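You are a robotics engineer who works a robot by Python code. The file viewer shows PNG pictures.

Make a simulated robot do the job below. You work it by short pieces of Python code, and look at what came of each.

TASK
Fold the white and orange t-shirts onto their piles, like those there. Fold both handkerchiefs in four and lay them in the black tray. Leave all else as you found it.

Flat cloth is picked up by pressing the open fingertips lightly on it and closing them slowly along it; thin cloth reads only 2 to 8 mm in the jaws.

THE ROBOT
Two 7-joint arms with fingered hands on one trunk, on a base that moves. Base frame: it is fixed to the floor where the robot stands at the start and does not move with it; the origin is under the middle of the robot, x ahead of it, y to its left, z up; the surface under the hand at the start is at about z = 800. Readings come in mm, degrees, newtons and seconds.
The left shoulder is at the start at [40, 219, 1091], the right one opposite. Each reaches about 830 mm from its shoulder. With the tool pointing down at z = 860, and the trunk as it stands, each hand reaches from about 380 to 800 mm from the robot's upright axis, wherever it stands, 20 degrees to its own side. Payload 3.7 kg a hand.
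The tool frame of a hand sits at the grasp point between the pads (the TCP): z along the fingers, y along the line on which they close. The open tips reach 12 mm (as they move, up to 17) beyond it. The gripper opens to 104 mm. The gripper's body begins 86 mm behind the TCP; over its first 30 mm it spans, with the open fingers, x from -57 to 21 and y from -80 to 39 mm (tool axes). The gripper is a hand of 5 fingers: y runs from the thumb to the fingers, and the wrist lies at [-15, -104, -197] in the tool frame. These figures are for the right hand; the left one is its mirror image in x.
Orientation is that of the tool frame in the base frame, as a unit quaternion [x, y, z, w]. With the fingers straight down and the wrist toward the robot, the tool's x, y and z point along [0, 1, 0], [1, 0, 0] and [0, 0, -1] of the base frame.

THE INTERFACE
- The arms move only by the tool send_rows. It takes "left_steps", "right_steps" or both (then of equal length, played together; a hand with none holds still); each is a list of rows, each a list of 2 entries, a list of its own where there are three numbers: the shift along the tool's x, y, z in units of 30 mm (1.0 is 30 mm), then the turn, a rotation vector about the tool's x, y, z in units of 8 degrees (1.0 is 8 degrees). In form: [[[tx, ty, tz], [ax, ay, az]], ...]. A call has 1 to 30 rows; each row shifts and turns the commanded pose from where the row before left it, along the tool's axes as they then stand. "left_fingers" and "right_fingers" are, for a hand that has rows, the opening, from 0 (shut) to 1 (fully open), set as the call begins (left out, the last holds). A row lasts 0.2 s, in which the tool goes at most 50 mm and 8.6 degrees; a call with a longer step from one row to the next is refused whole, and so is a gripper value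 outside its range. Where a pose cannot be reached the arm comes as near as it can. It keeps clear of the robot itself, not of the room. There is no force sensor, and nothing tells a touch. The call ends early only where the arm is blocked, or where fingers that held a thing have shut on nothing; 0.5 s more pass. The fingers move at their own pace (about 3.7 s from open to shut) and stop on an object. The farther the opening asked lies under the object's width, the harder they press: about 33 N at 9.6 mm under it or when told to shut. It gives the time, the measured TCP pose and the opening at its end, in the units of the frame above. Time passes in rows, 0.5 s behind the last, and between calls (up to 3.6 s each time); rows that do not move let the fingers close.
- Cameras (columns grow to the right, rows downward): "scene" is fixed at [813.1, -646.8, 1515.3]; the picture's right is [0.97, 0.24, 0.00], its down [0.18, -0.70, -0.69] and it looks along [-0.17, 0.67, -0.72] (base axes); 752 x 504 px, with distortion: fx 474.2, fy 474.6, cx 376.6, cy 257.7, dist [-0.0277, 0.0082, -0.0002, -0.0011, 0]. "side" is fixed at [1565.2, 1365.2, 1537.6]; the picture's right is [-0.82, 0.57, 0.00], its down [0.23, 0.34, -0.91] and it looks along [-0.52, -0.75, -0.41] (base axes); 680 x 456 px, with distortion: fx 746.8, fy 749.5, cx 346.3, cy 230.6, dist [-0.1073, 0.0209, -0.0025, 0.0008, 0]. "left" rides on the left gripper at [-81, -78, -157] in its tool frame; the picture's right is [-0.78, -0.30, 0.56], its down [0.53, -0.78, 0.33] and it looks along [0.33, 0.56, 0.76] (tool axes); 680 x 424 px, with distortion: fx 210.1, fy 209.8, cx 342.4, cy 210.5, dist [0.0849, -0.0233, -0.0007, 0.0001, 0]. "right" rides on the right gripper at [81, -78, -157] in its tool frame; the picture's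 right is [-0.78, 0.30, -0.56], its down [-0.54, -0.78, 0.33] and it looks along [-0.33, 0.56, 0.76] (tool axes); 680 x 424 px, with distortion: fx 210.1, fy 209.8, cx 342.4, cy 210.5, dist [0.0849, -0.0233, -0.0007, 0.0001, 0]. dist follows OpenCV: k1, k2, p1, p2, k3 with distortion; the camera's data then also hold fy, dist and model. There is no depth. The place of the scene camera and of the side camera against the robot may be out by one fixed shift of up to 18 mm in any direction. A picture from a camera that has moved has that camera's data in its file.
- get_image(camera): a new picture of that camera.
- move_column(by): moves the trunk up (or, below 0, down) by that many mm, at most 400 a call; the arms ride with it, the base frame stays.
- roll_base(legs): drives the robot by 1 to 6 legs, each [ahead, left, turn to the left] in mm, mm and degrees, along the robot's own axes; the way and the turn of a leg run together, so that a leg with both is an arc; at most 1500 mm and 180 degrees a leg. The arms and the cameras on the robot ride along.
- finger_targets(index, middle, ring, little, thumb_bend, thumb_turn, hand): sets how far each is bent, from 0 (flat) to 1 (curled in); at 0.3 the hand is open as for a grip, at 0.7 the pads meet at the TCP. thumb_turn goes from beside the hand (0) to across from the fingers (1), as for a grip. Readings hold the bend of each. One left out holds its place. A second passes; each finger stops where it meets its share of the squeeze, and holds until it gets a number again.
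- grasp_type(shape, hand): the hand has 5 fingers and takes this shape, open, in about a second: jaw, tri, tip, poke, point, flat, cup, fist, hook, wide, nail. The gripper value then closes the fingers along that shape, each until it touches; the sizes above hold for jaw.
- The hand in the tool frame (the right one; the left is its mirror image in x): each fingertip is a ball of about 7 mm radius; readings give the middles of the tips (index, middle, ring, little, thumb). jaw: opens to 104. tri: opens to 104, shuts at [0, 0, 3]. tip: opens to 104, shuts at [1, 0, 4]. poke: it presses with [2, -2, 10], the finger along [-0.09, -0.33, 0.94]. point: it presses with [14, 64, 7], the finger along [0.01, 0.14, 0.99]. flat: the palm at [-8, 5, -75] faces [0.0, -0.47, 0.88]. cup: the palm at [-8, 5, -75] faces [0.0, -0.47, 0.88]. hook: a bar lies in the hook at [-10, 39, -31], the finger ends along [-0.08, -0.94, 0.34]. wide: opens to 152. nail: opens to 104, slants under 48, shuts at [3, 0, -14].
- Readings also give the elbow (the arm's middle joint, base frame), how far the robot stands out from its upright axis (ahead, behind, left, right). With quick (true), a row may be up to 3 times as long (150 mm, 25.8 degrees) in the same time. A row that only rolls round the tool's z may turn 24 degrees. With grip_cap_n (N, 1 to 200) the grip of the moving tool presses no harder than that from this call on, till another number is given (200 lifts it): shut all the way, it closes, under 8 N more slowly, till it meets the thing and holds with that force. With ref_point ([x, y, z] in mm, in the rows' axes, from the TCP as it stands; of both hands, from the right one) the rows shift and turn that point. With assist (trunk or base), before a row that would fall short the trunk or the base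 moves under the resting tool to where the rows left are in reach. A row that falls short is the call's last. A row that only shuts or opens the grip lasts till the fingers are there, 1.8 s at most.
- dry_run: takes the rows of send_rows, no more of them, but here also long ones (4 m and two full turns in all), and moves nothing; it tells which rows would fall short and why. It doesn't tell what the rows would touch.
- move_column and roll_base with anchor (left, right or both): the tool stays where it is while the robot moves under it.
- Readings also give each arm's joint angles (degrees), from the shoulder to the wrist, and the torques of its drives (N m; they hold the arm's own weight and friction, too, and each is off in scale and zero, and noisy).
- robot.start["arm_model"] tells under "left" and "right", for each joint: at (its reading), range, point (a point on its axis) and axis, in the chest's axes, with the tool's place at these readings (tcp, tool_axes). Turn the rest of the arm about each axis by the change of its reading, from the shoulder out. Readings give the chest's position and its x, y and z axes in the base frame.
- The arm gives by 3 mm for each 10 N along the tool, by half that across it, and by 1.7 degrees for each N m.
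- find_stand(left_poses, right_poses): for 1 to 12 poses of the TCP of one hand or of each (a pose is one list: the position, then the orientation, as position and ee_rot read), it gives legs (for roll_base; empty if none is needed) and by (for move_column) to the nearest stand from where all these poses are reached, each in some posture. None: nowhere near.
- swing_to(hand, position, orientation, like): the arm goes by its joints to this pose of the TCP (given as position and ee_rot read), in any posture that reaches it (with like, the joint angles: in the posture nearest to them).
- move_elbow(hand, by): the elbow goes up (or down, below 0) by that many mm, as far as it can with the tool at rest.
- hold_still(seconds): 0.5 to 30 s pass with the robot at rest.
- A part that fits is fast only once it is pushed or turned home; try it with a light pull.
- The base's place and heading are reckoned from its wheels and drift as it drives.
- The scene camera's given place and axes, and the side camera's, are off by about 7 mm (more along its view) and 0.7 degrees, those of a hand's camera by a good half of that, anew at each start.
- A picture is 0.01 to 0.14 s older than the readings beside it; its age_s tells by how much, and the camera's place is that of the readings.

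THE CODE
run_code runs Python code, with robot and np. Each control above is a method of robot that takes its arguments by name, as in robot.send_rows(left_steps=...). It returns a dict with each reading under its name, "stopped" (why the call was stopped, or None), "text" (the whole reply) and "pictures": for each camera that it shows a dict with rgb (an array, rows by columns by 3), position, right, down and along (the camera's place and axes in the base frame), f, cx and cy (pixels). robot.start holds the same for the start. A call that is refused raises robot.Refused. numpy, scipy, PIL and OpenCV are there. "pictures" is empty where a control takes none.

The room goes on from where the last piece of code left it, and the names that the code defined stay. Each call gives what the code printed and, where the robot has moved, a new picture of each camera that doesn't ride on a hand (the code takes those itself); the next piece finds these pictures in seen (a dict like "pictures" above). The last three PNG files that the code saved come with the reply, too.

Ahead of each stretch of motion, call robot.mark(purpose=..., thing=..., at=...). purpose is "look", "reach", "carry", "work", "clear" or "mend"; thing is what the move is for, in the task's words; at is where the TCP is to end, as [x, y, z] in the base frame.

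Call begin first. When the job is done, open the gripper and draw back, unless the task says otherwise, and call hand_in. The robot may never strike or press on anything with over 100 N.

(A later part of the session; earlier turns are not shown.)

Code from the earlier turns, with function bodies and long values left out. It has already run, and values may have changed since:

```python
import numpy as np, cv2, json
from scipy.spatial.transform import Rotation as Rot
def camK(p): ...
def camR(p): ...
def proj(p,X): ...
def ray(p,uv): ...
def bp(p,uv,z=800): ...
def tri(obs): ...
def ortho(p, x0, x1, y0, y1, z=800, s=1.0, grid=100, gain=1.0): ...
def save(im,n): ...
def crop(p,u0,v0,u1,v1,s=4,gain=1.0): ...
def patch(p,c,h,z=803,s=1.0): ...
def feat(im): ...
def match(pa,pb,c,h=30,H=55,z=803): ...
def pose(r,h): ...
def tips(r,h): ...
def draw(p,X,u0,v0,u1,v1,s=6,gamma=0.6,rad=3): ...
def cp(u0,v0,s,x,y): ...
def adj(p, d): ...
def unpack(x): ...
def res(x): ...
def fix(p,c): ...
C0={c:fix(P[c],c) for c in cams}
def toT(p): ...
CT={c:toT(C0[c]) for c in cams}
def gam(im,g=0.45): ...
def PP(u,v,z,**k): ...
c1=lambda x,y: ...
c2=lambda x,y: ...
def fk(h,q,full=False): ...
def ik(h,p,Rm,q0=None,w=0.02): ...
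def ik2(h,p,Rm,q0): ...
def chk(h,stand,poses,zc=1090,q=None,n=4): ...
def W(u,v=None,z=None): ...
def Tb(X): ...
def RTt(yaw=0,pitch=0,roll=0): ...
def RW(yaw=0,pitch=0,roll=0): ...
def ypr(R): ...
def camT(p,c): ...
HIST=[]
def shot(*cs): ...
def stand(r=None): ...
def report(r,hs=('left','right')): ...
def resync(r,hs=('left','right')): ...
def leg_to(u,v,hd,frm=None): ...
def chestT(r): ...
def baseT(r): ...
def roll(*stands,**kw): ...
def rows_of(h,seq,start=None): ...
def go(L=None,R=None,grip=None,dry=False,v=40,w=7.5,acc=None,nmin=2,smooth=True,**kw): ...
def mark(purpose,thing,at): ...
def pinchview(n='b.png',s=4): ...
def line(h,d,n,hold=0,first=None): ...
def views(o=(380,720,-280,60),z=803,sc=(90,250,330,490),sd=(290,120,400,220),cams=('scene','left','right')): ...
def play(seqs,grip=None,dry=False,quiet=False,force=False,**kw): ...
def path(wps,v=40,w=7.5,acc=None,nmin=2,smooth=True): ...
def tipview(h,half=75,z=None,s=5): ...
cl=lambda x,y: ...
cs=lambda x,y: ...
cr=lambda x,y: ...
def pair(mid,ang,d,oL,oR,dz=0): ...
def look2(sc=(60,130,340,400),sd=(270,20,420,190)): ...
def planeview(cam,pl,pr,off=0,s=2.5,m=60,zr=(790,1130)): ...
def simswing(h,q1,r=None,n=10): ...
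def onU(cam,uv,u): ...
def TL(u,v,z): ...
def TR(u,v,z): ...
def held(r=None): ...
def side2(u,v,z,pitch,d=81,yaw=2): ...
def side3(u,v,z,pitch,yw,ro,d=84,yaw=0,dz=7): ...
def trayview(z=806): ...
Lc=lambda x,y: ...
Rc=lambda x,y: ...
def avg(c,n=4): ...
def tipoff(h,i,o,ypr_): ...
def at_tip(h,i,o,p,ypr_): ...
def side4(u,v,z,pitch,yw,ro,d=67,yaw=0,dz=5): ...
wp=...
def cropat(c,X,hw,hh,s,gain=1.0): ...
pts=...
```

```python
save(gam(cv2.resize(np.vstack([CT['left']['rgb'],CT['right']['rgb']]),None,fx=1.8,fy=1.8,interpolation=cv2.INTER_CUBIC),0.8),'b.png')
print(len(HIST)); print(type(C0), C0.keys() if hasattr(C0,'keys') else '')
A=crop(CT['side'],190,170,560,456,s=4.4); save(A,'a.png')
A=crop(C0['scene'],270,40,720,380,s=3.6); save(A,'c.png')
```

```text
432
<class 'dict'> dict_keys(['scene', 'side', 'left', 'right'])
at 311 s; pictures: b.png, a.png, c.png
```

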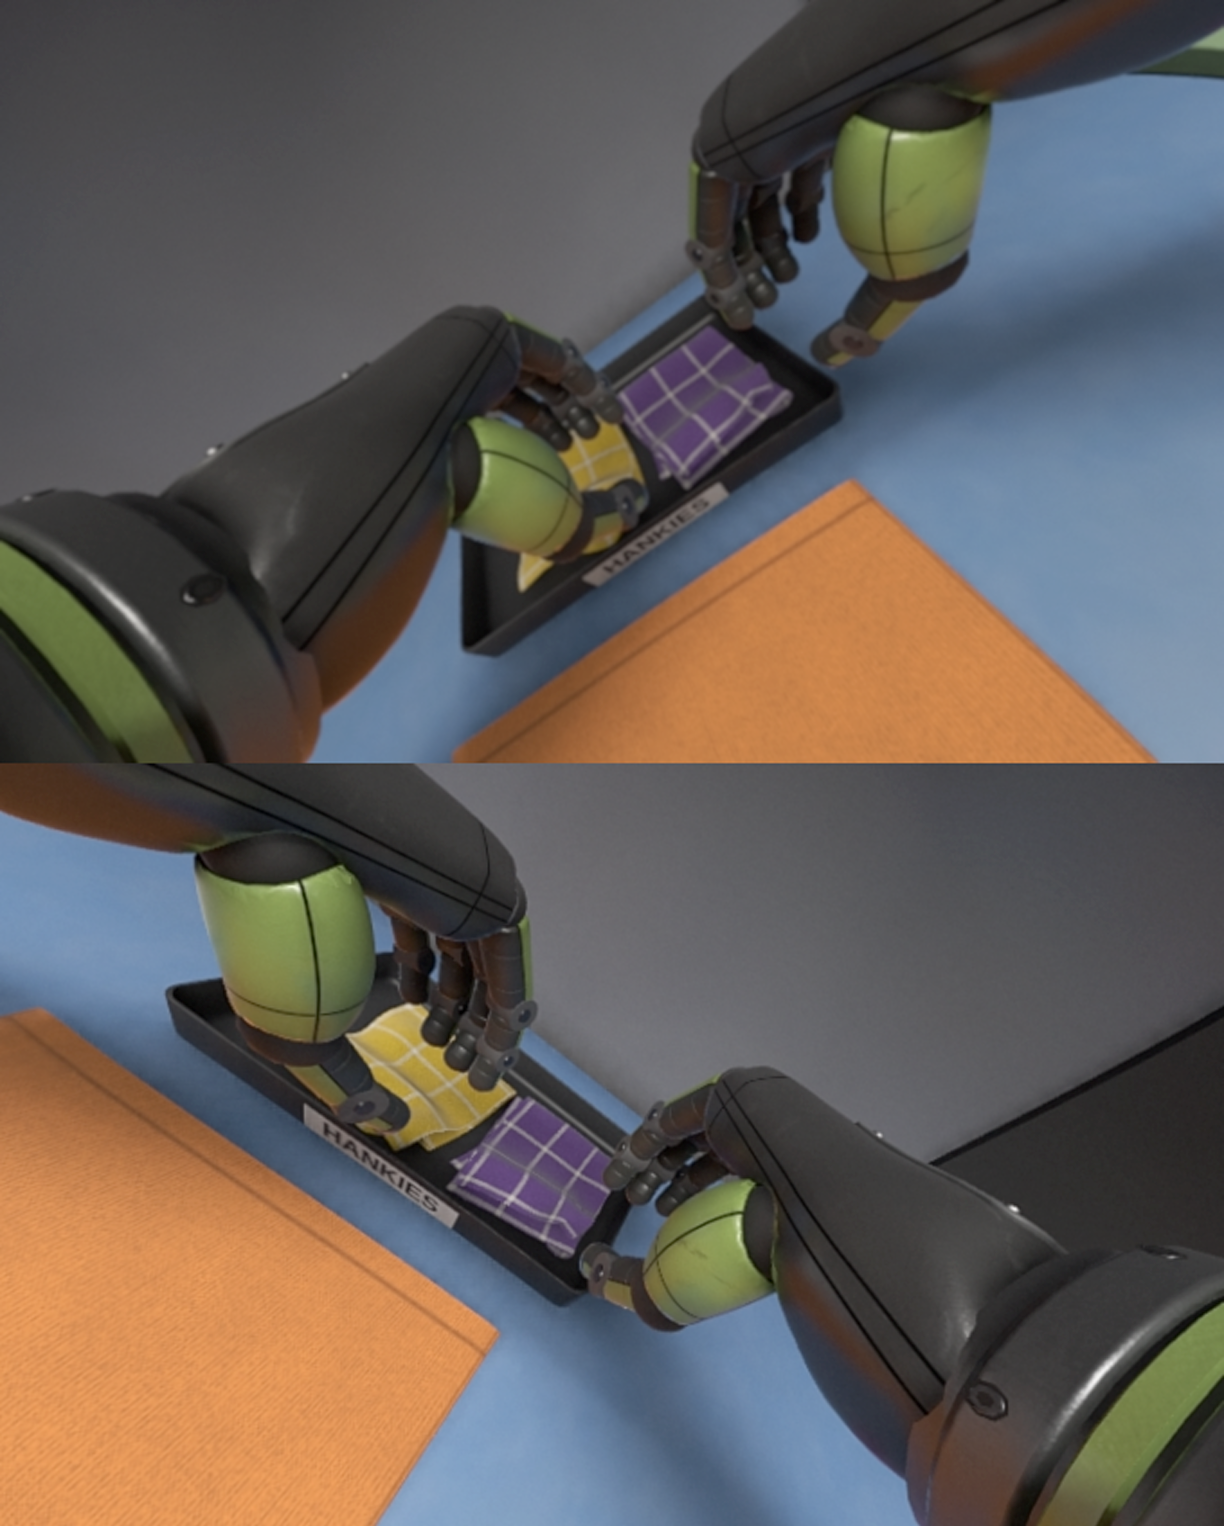

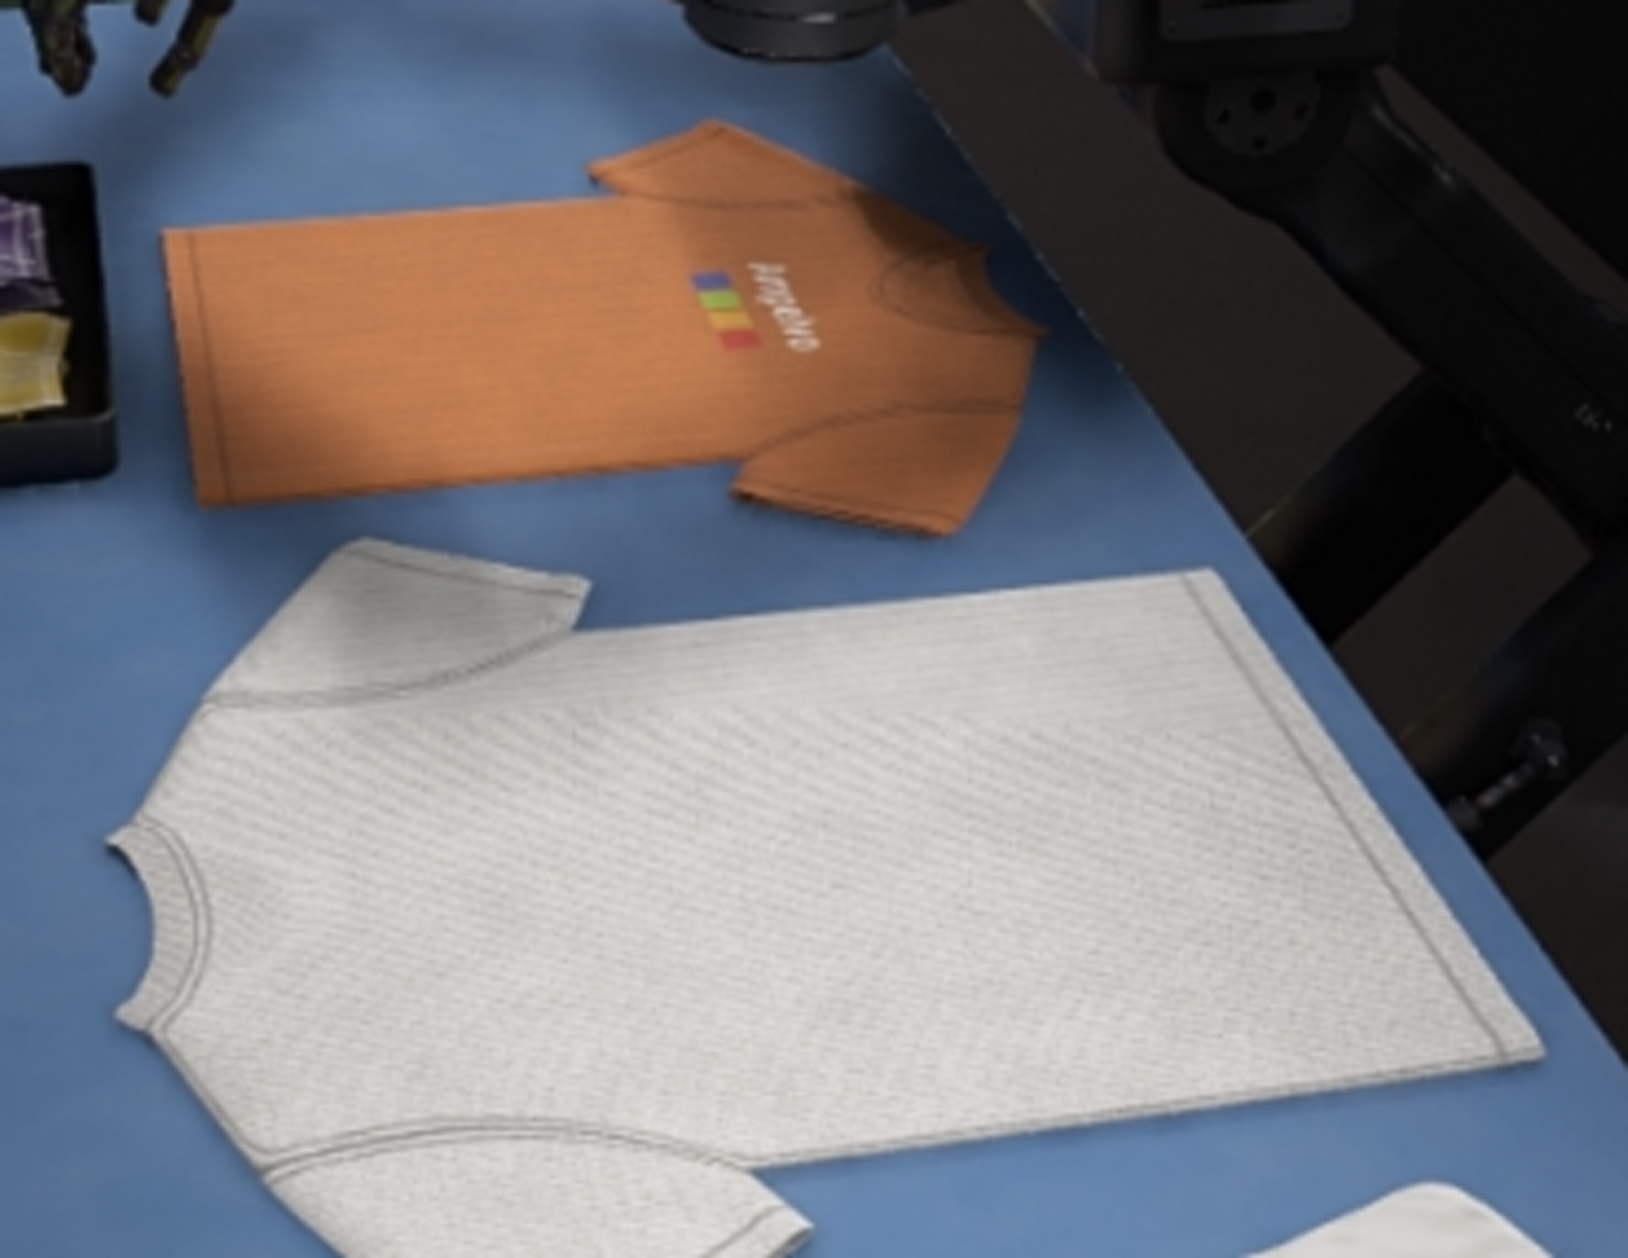

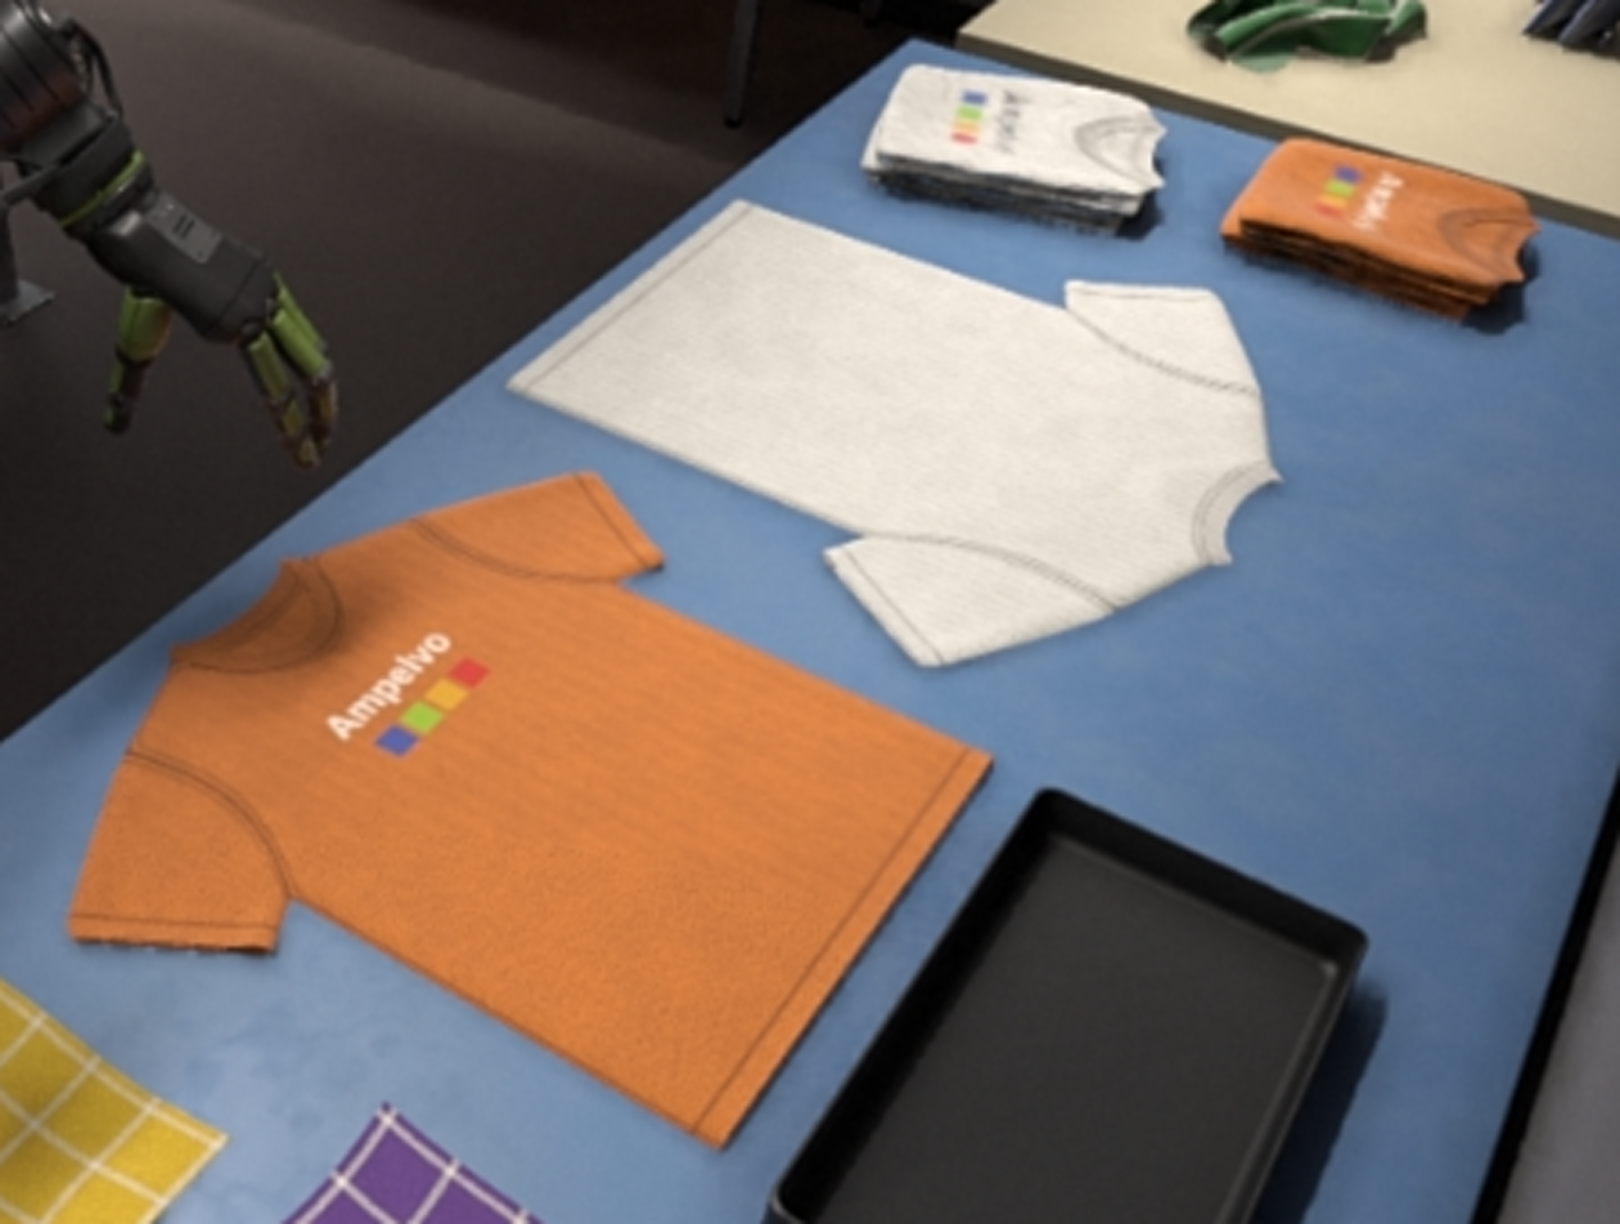

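```python
mark('work','handkerchiefs',(970,300,817))
r=go(L=[(945,285,900,-15,13,-4),(968,300,850,-16,12,-2),(968,300,817)],R=[(948,160,905,15,13,4),(972,168,855,16,12,2),(972,168,822)],grip=0,v=18)
trayview(812)
```

```text
left [968.2 299.8 817.7] ypr [-15.6  12.3  -2.1] dev [ 0.2 -0.2  0.7] grip 0.0 q [ 83  29 -96  77  49 -40  54] tipz [814.7 815.  815.9 828.5 818.7]
right [972.4 168.4 821.9] ypr [15.9 12.1  2. ] dev [ 0.4  0.4 -0.1] grip 0.0 q [  87   20 -103   72   50  -40   61] tipz [818.  818.6 820.2 832.1 821.6]
t 314.1 stand [306.2 204.7   0.2] chest z 1086.1
at 314 s; pictures: scene, side, a.png, b.png, c.png
```

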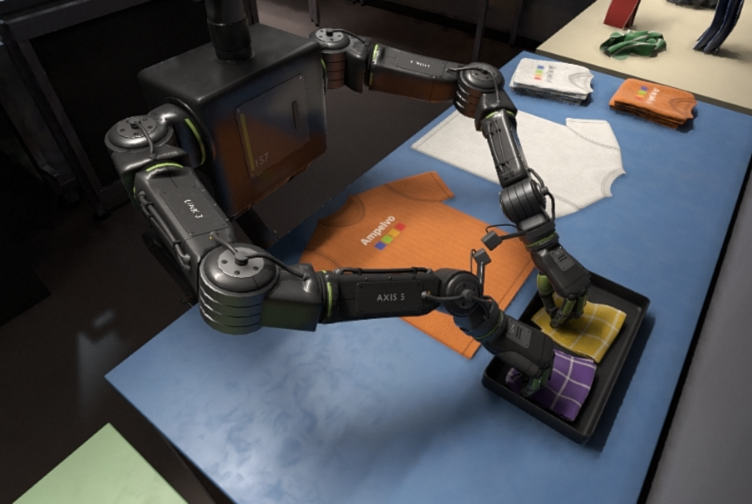

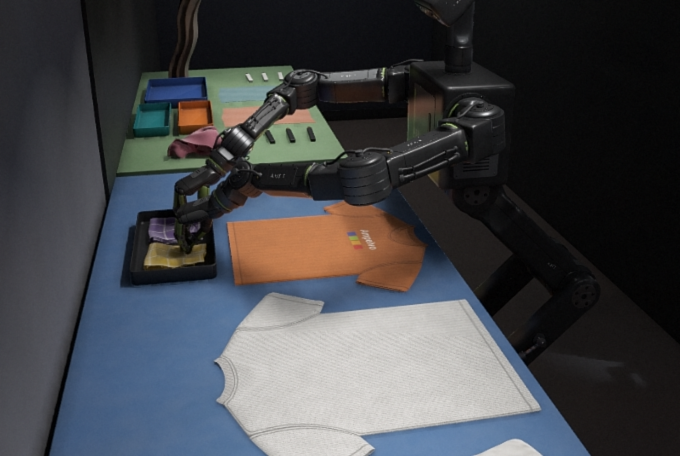

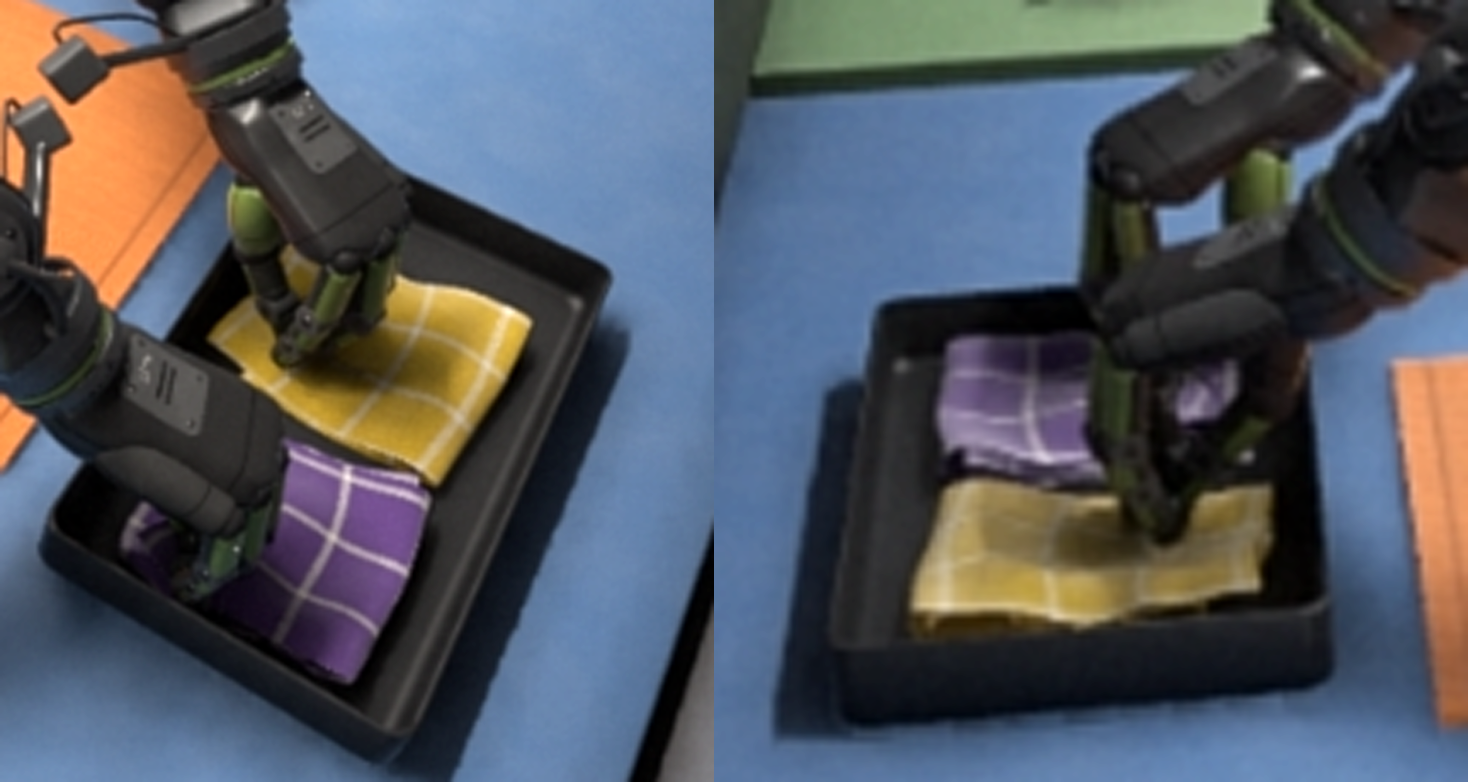

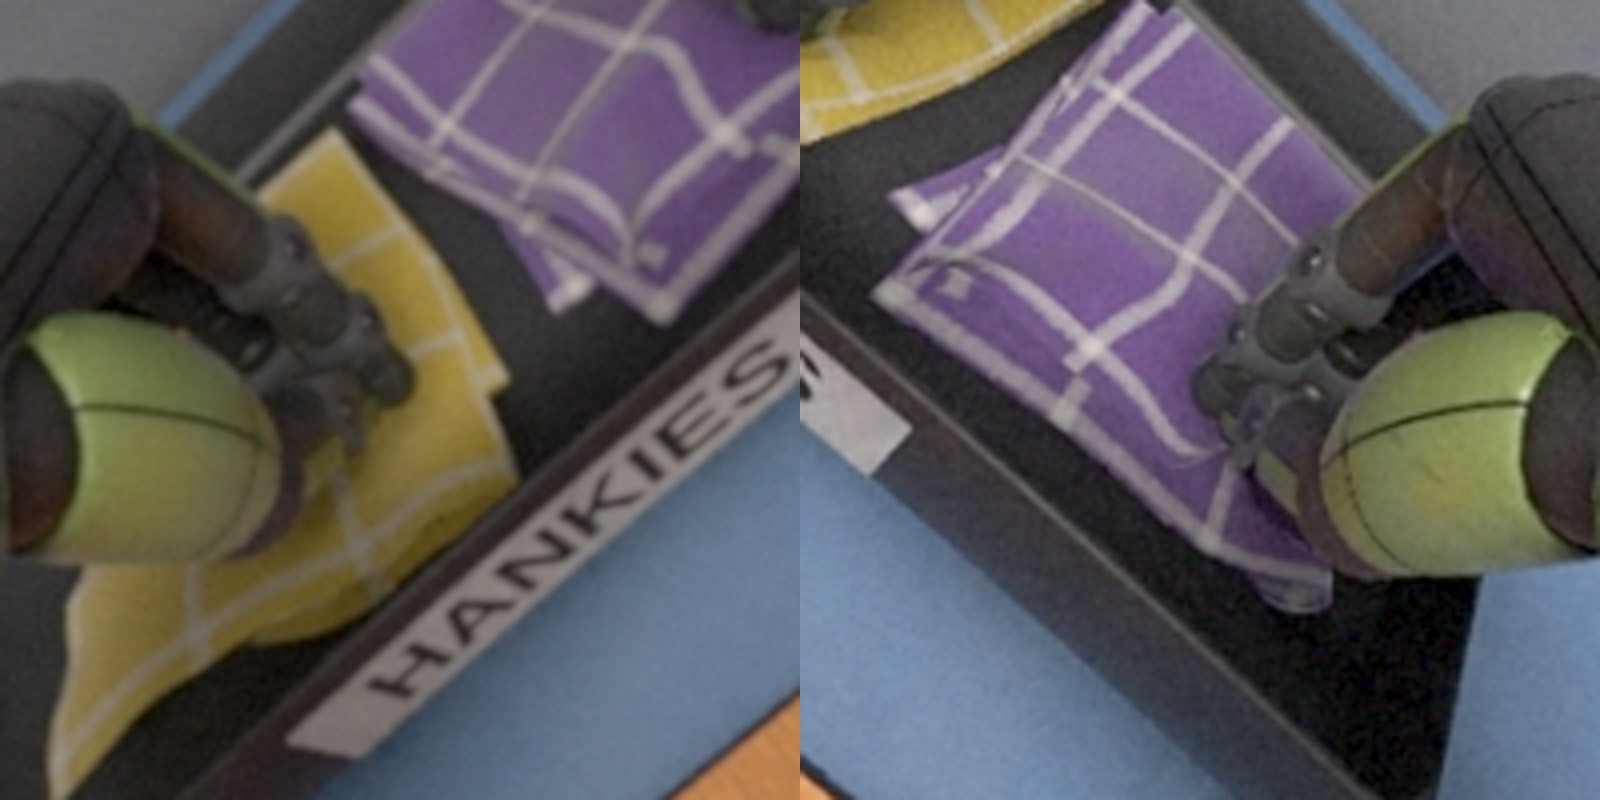

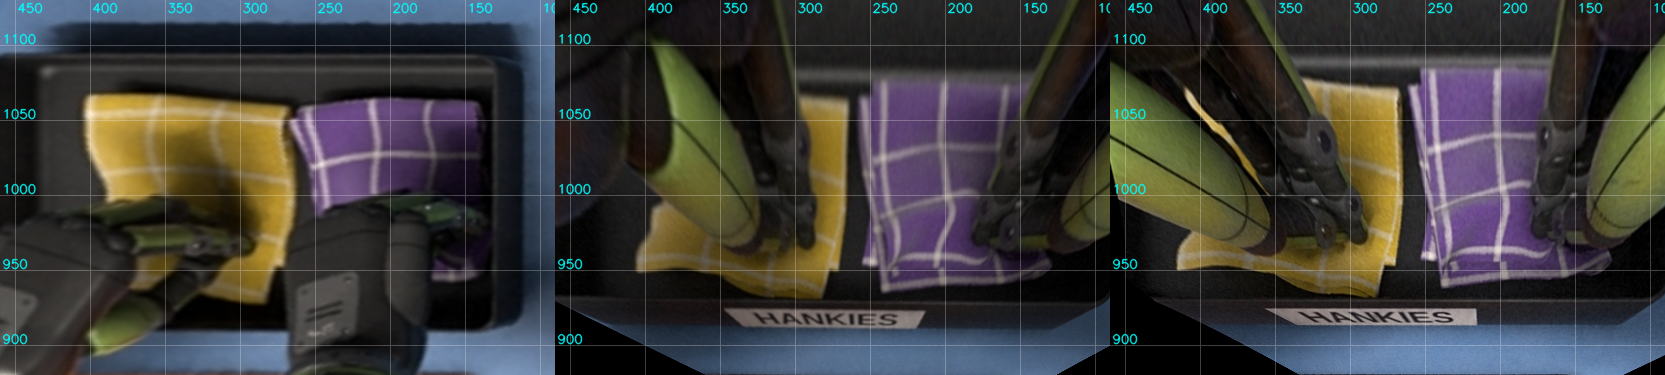

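```python
A=gam(crop(CT['scene'],90,0,400,320,s=2.7),0.5); B=gam(crop(CT['side'],380,0,620,320,s=2.7),0.5)
save(np.hstack([A,B]),'a.png')
def dryat(st,L=None,R=None,dz=0,show=True):
    # dry run of poses as they would be from the stand st (and the trunk dz higher), from the present arm posture
    s0=stand(); Rr=Rot.from_euler('z',s0[2]-st[2],degrees=True); a={}
    for h,l in (('left',L),('right',R)):
        if l is None: continue
        seq=[]
        for x in l:
            p=Rr.apply(np.array(x[:3],float)-[st[0],st[1],dz])+[s0[0],s0[1],0]
            seq.append((W(p),RW(x[3]+s0[2]-st[2],x[4],x[5])))
        a[h+'_steps']=rows_of(h,seq)
    try: r=robot.dry_run(**a)
    except robot.Refused as e: print('refused',e); return None
    t=r['text'].split('\nleft fingertips')[0].split('\nright fingertips')[0]
    if show: print(st,dz,t[:900])
    return r
r=dryat((260,205,0),L=[(900,300,930,-30,10,0),(860,200,860,-80,0,0),(860,170,806,-80,0,0)],R=[(850,130,930,30,10,0),(550,80,860,80,0,0),(550,80,809,80,0,0)])
print(r['text'])
```

```text
(260, 205, 0) 0 every row is in reach
every row is in reach
left fingertips at the last pose, as now bent (base frame): [[896.0, -192.0, 802.0], [914.0, -195.0, 803.0], [929.0, -196.0, 805.0], [945.0, -202.0, 818.0], [904.0, -195.0, 807.0]]
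right fingertips at the last pose, as now bent (base frame): [[578.0, -150.0, 804.0], [591.0, -161.0, 805.0], [606.0, -170.0, 807.0], [619.0, -176.0, 820.0], [584.0, -156.0, 808.0]]
at 314 s; pictures: scene, side, a.png
```

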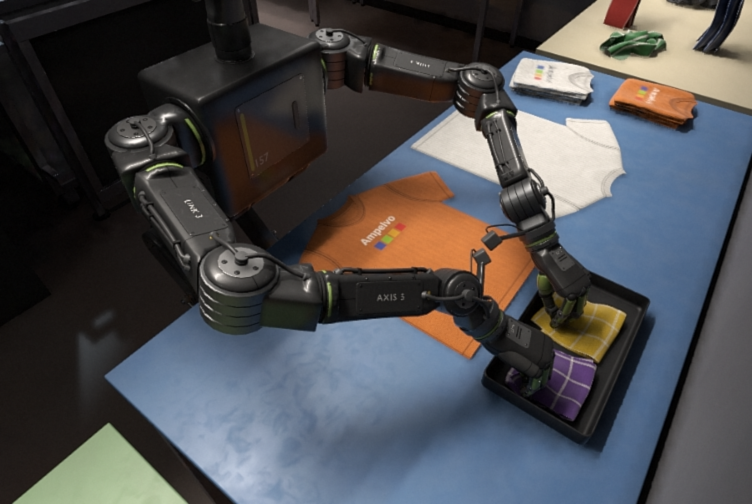

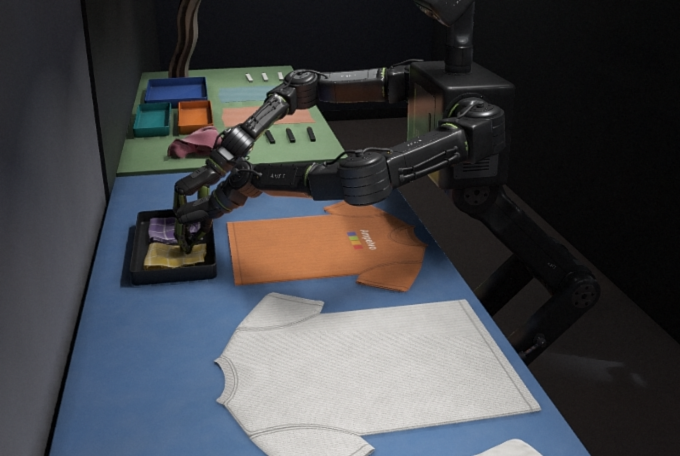

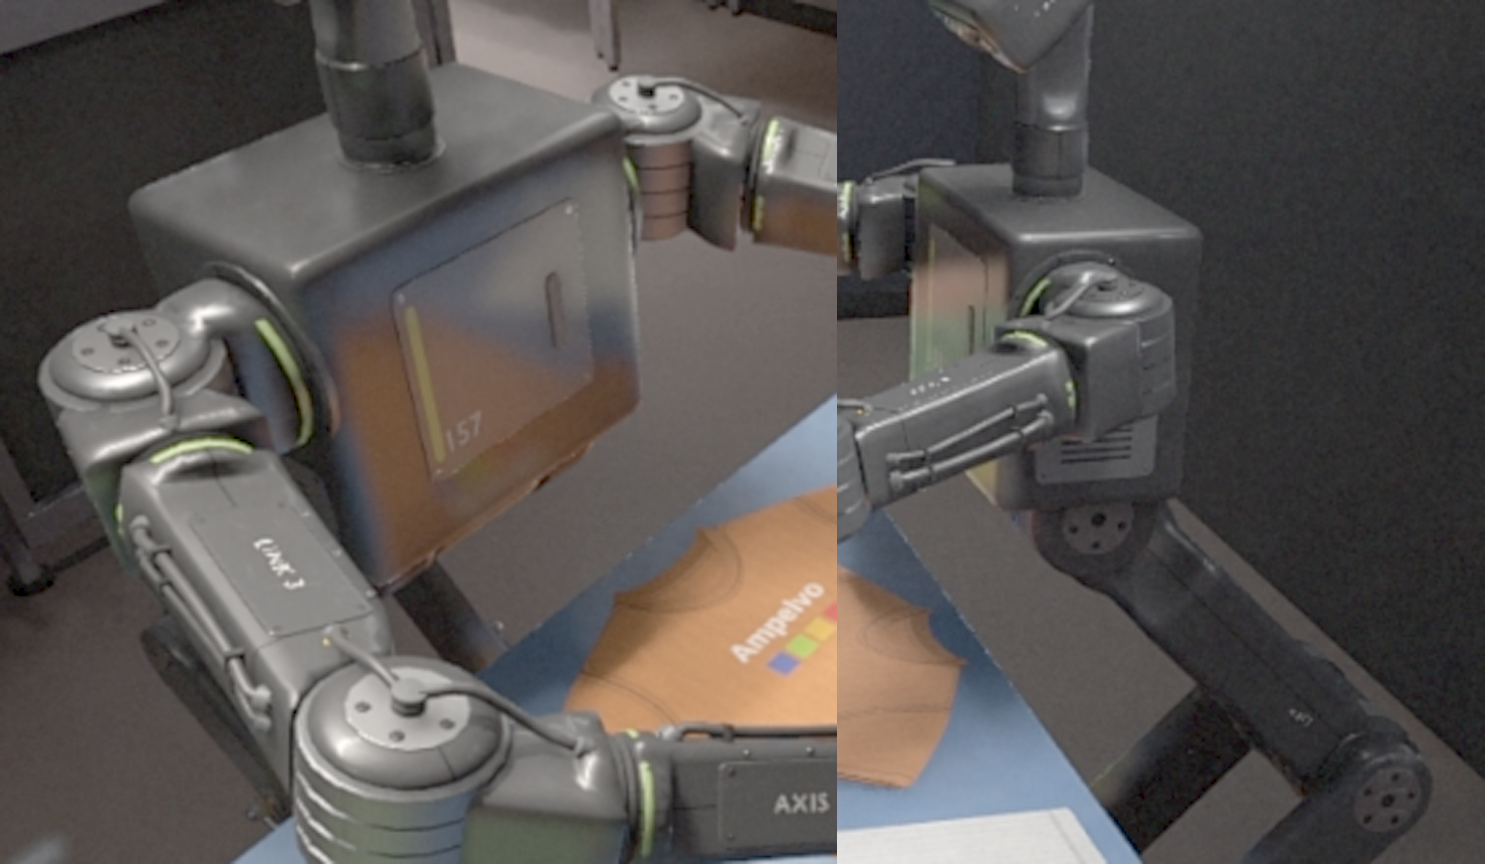

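```python
off=837
for k,(a,b) in {'top front left':((620,117),(1020,240)),'top front right':((298,272),(922,172)),'bot front left':((637,405),(1000,505)),'top back right':((133,200),(1075,162))}.items():
    X,e=tri([(CT['scene'],cp(90,0,2.7,*a)),(CT['side'],cp(380,0,2.7,b[0]-off,b[1]))]); print(k,(X-[306,205,1086]).round(0),np.round(e,1))
# H-: left far at hem corner, right near at sleeve tip
Ls=[(900,300,930,-30,10,0),(860,170,806,-85,0,0),(860,150,900,-85,5,0),(860,130,1050,-85,15,-5),(860,130,1220,-85,35,-10),(860,170,1180,-85,30,-10),(860,300,1050,-85,15,-5),(860,420,890,-85,0,0),(860,360,830,-85,0,0)]
Rs=[(850,130,930,30,10,0),(550,80,809,85,0,0),(550,90,950,85,5,0),(550,120,1130,85,20,0),(550,130,1310,85,40,0),(550,170,1270,85,35,0),(550,300,1140,85,15,0),(550,420,980,85,5,0),(550,270,830,85,0,0)]
for st in [(260,205,0),(240,260,-10),(270,300,-20)]:
  for dz in (0,120):
    dryat(st,L=Ls,R=Rs,dz=dz)
```

```text
top front left [ 89. 145.  72.] [0.6 0.6]
top front right [  90. -127.   72.] [1. 1.]
bot front left [  90.  137. -155.] [0.5 0.5]
top back right [ -60. -132.   75.] [0.5 0.5]
(260, 205, 0) 0 left hand would fall short: row 5, 6, 7 (row 5: the arm is stretched; short by 149.0 mm and 18.0 degrees; another posture of the arm reaches the last pose; with assist the robot looks for a place from which the rows are in reach)
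(260, 205, 0) 120 left hand would fall short: row 2 (row 2: the arm is stretched; short by 11.0 mm and 3.0 degrees; another posture of the arm reaches the last pose; with assist the robot looks for a place from which the rows are in reach)
(240, 260, -10) 0 left hand would fall short: row 5, 6 (row 5: the arm is stretched; short by 107.0 mm and 13.0 degrees; another posture of the arm reaches the last pose; with assist the robot looks for a place from which the rows are in reach)
(240, 260, -10) 120 left hand would fall short: row 2 (row 2: the arm is stretched; short by 5.0 mm and 2.0 degrees; another posture of the arm reaches the last pose; with assist the robot looks for a place from which the rows are in reach)
(270, 300, -20) 0 every row is in reach
(270, 300, -20) 120 every row is in reach
at 314 s; pictures: scene, side
```

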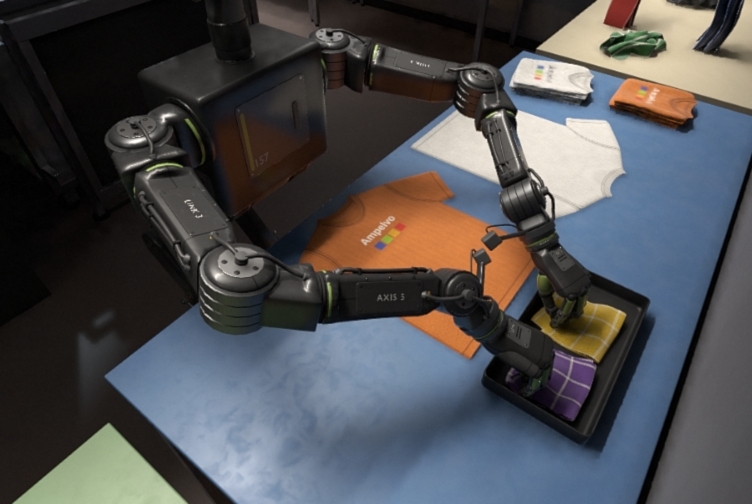

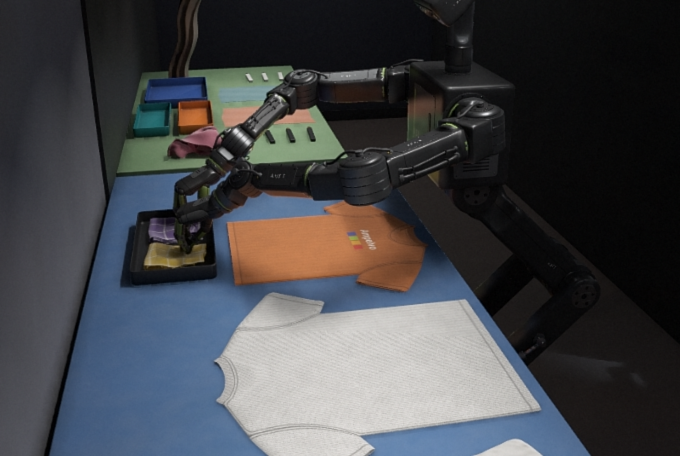

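```python
save(np.hstack([ortho(C0['scene'],380,960,20,620,z=803,s=1.4,grid=50),ortho(CT['side'],380,960,20,620,z=803,s=1.4,grid=50,gain=1.2)]),'a.png')
save(np.hstack([ortho(CT['scene'],400,1080,1020,1420,z=833,s=1.4,grid=50),ortho(CT['side'],400,1080,1020,1420,z=833,s=1.4,grid=50,gain=1.2)]),'b.png')
save(crop(CT['scene'],495,40,715,145,s=7.5),'c.png')
```

```text
at 314 s; pictures: a.png, b.png, c.png
```

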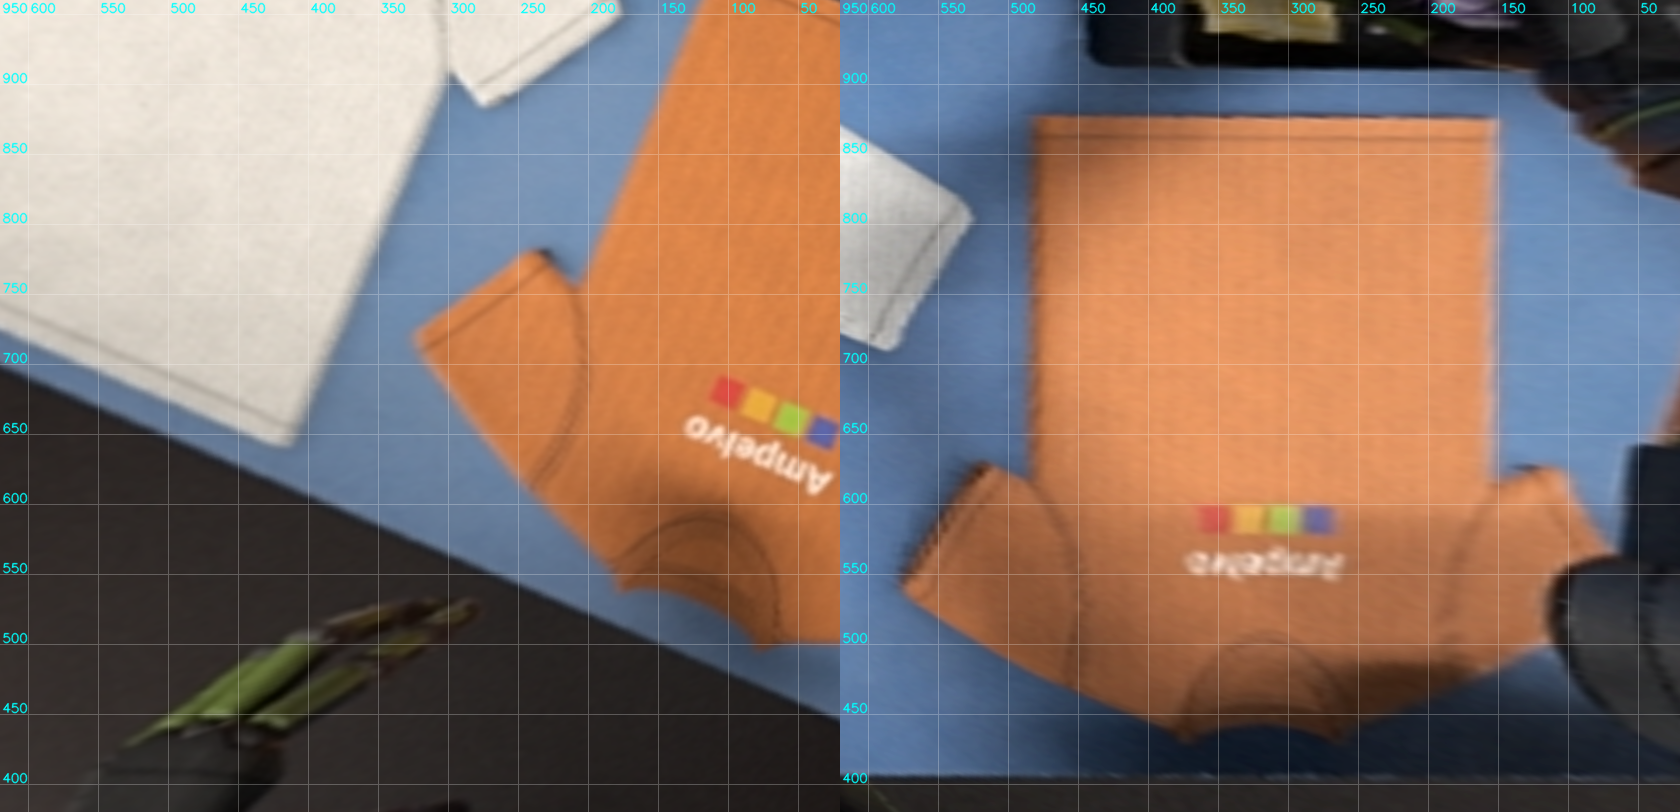

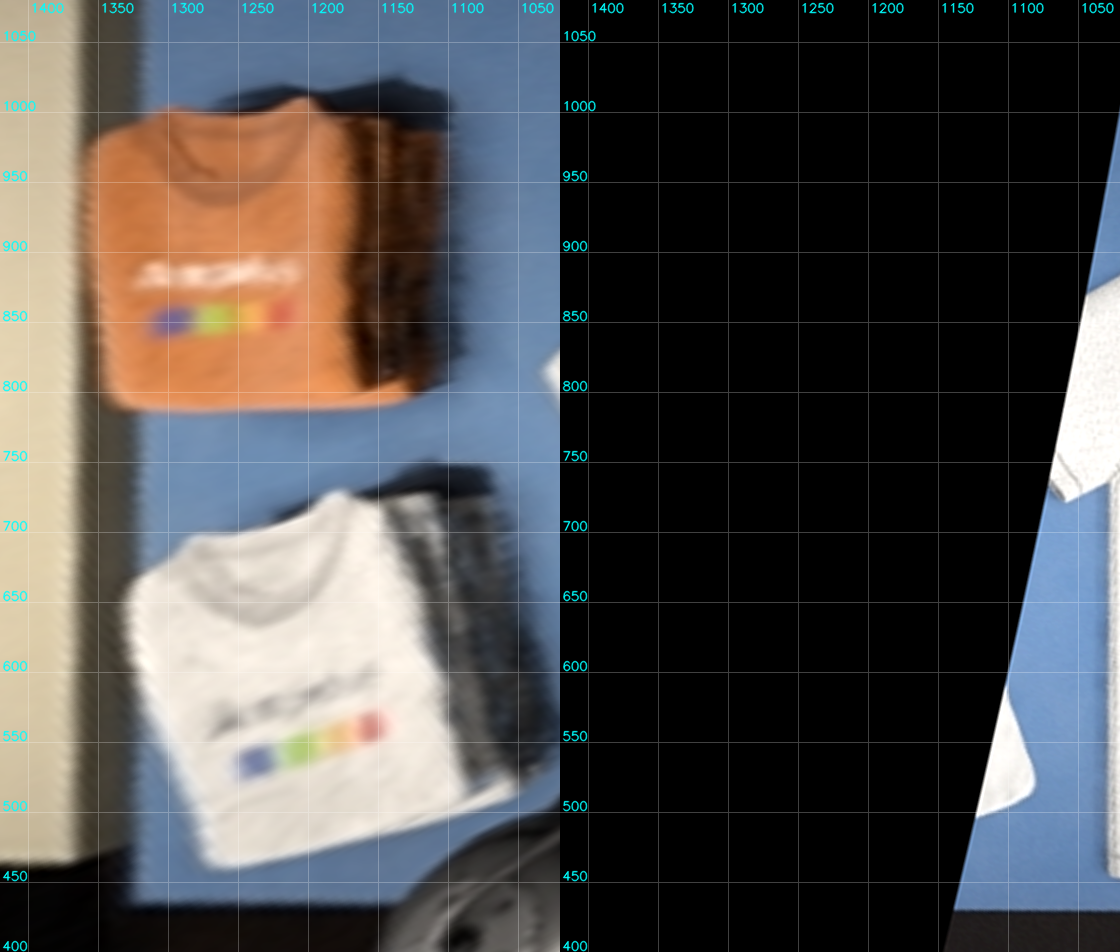

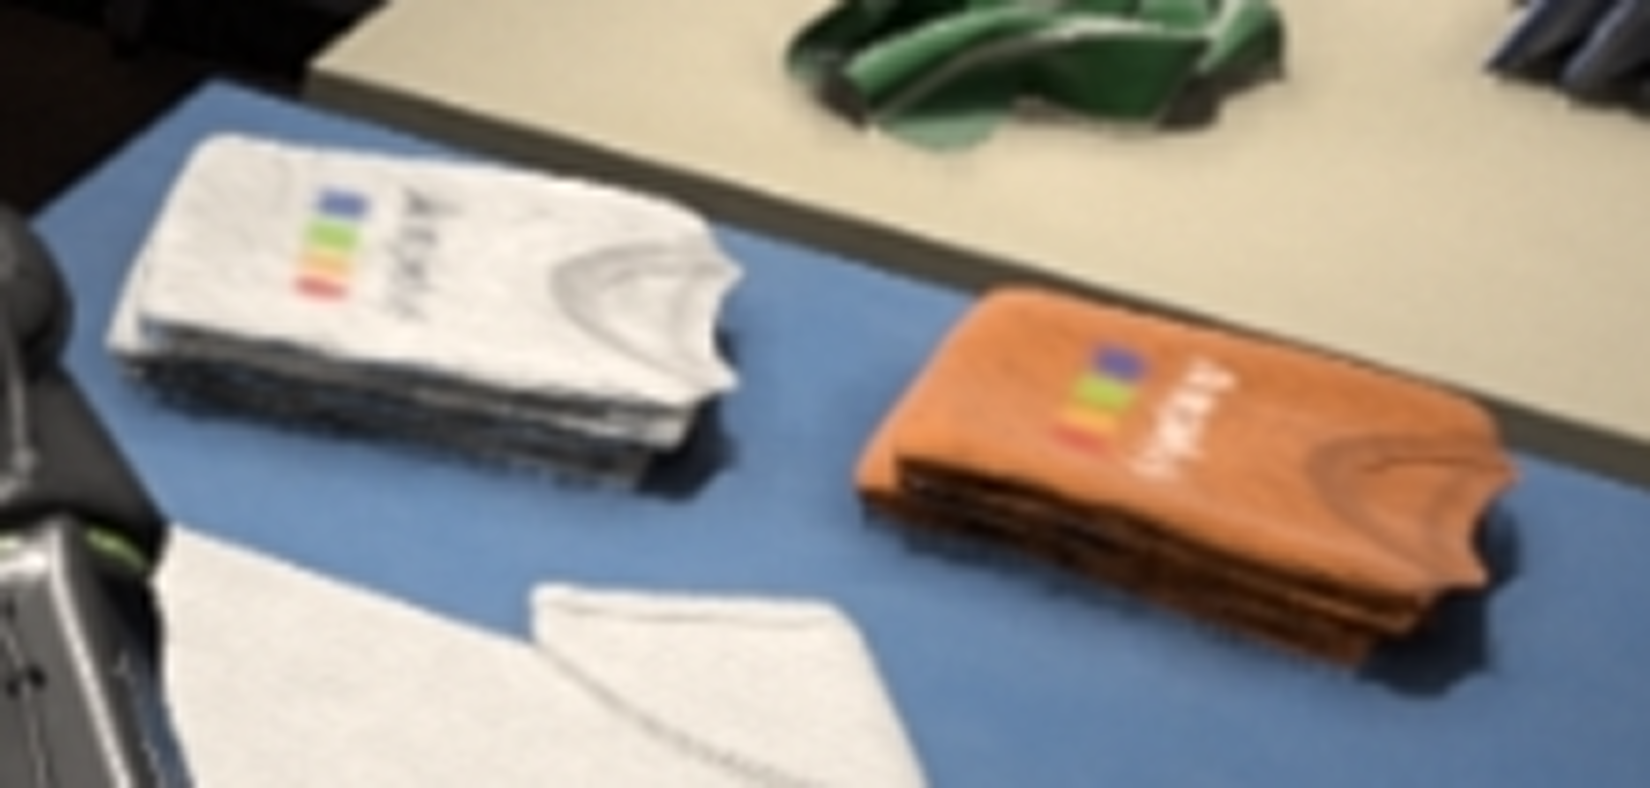

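```python
mark('clear','handkerchiefs',(915,310,915))
r=go(L=[(968,300,850,-16,12,-2),(950,305,895,-22,10,-2),(915,310,915,-30,8,0)],R=[(972,168,855,16,12,2),(945,165,900,22,10,2),(860,160,925,40,8,0)],v=30)
trayview(812)
```

```text
left [915.3 309.4 914.7] ypr [-30.    7.8  -0.1] dev [ 0.3 -0.6 -0.3] grip 0.0 q [ 94  38 -95  88  73 -47  29] tipz [911.  910.9 914.9 927.4 915.4]
right [860.  160.  924.2] ypr [40.1  8.   0. ] dev [-0.  -0.  -0.8] grip 0.0 q [ 100   36 -100   98   76  -44   32] tipz [921.7 921.2 923.9 936.1 923.1]
t 316.2 stand [306.2 204.7   0.2] chest z 1086.1
at 316 s; pictures: scene, side, a.png, b.png, c.png
```

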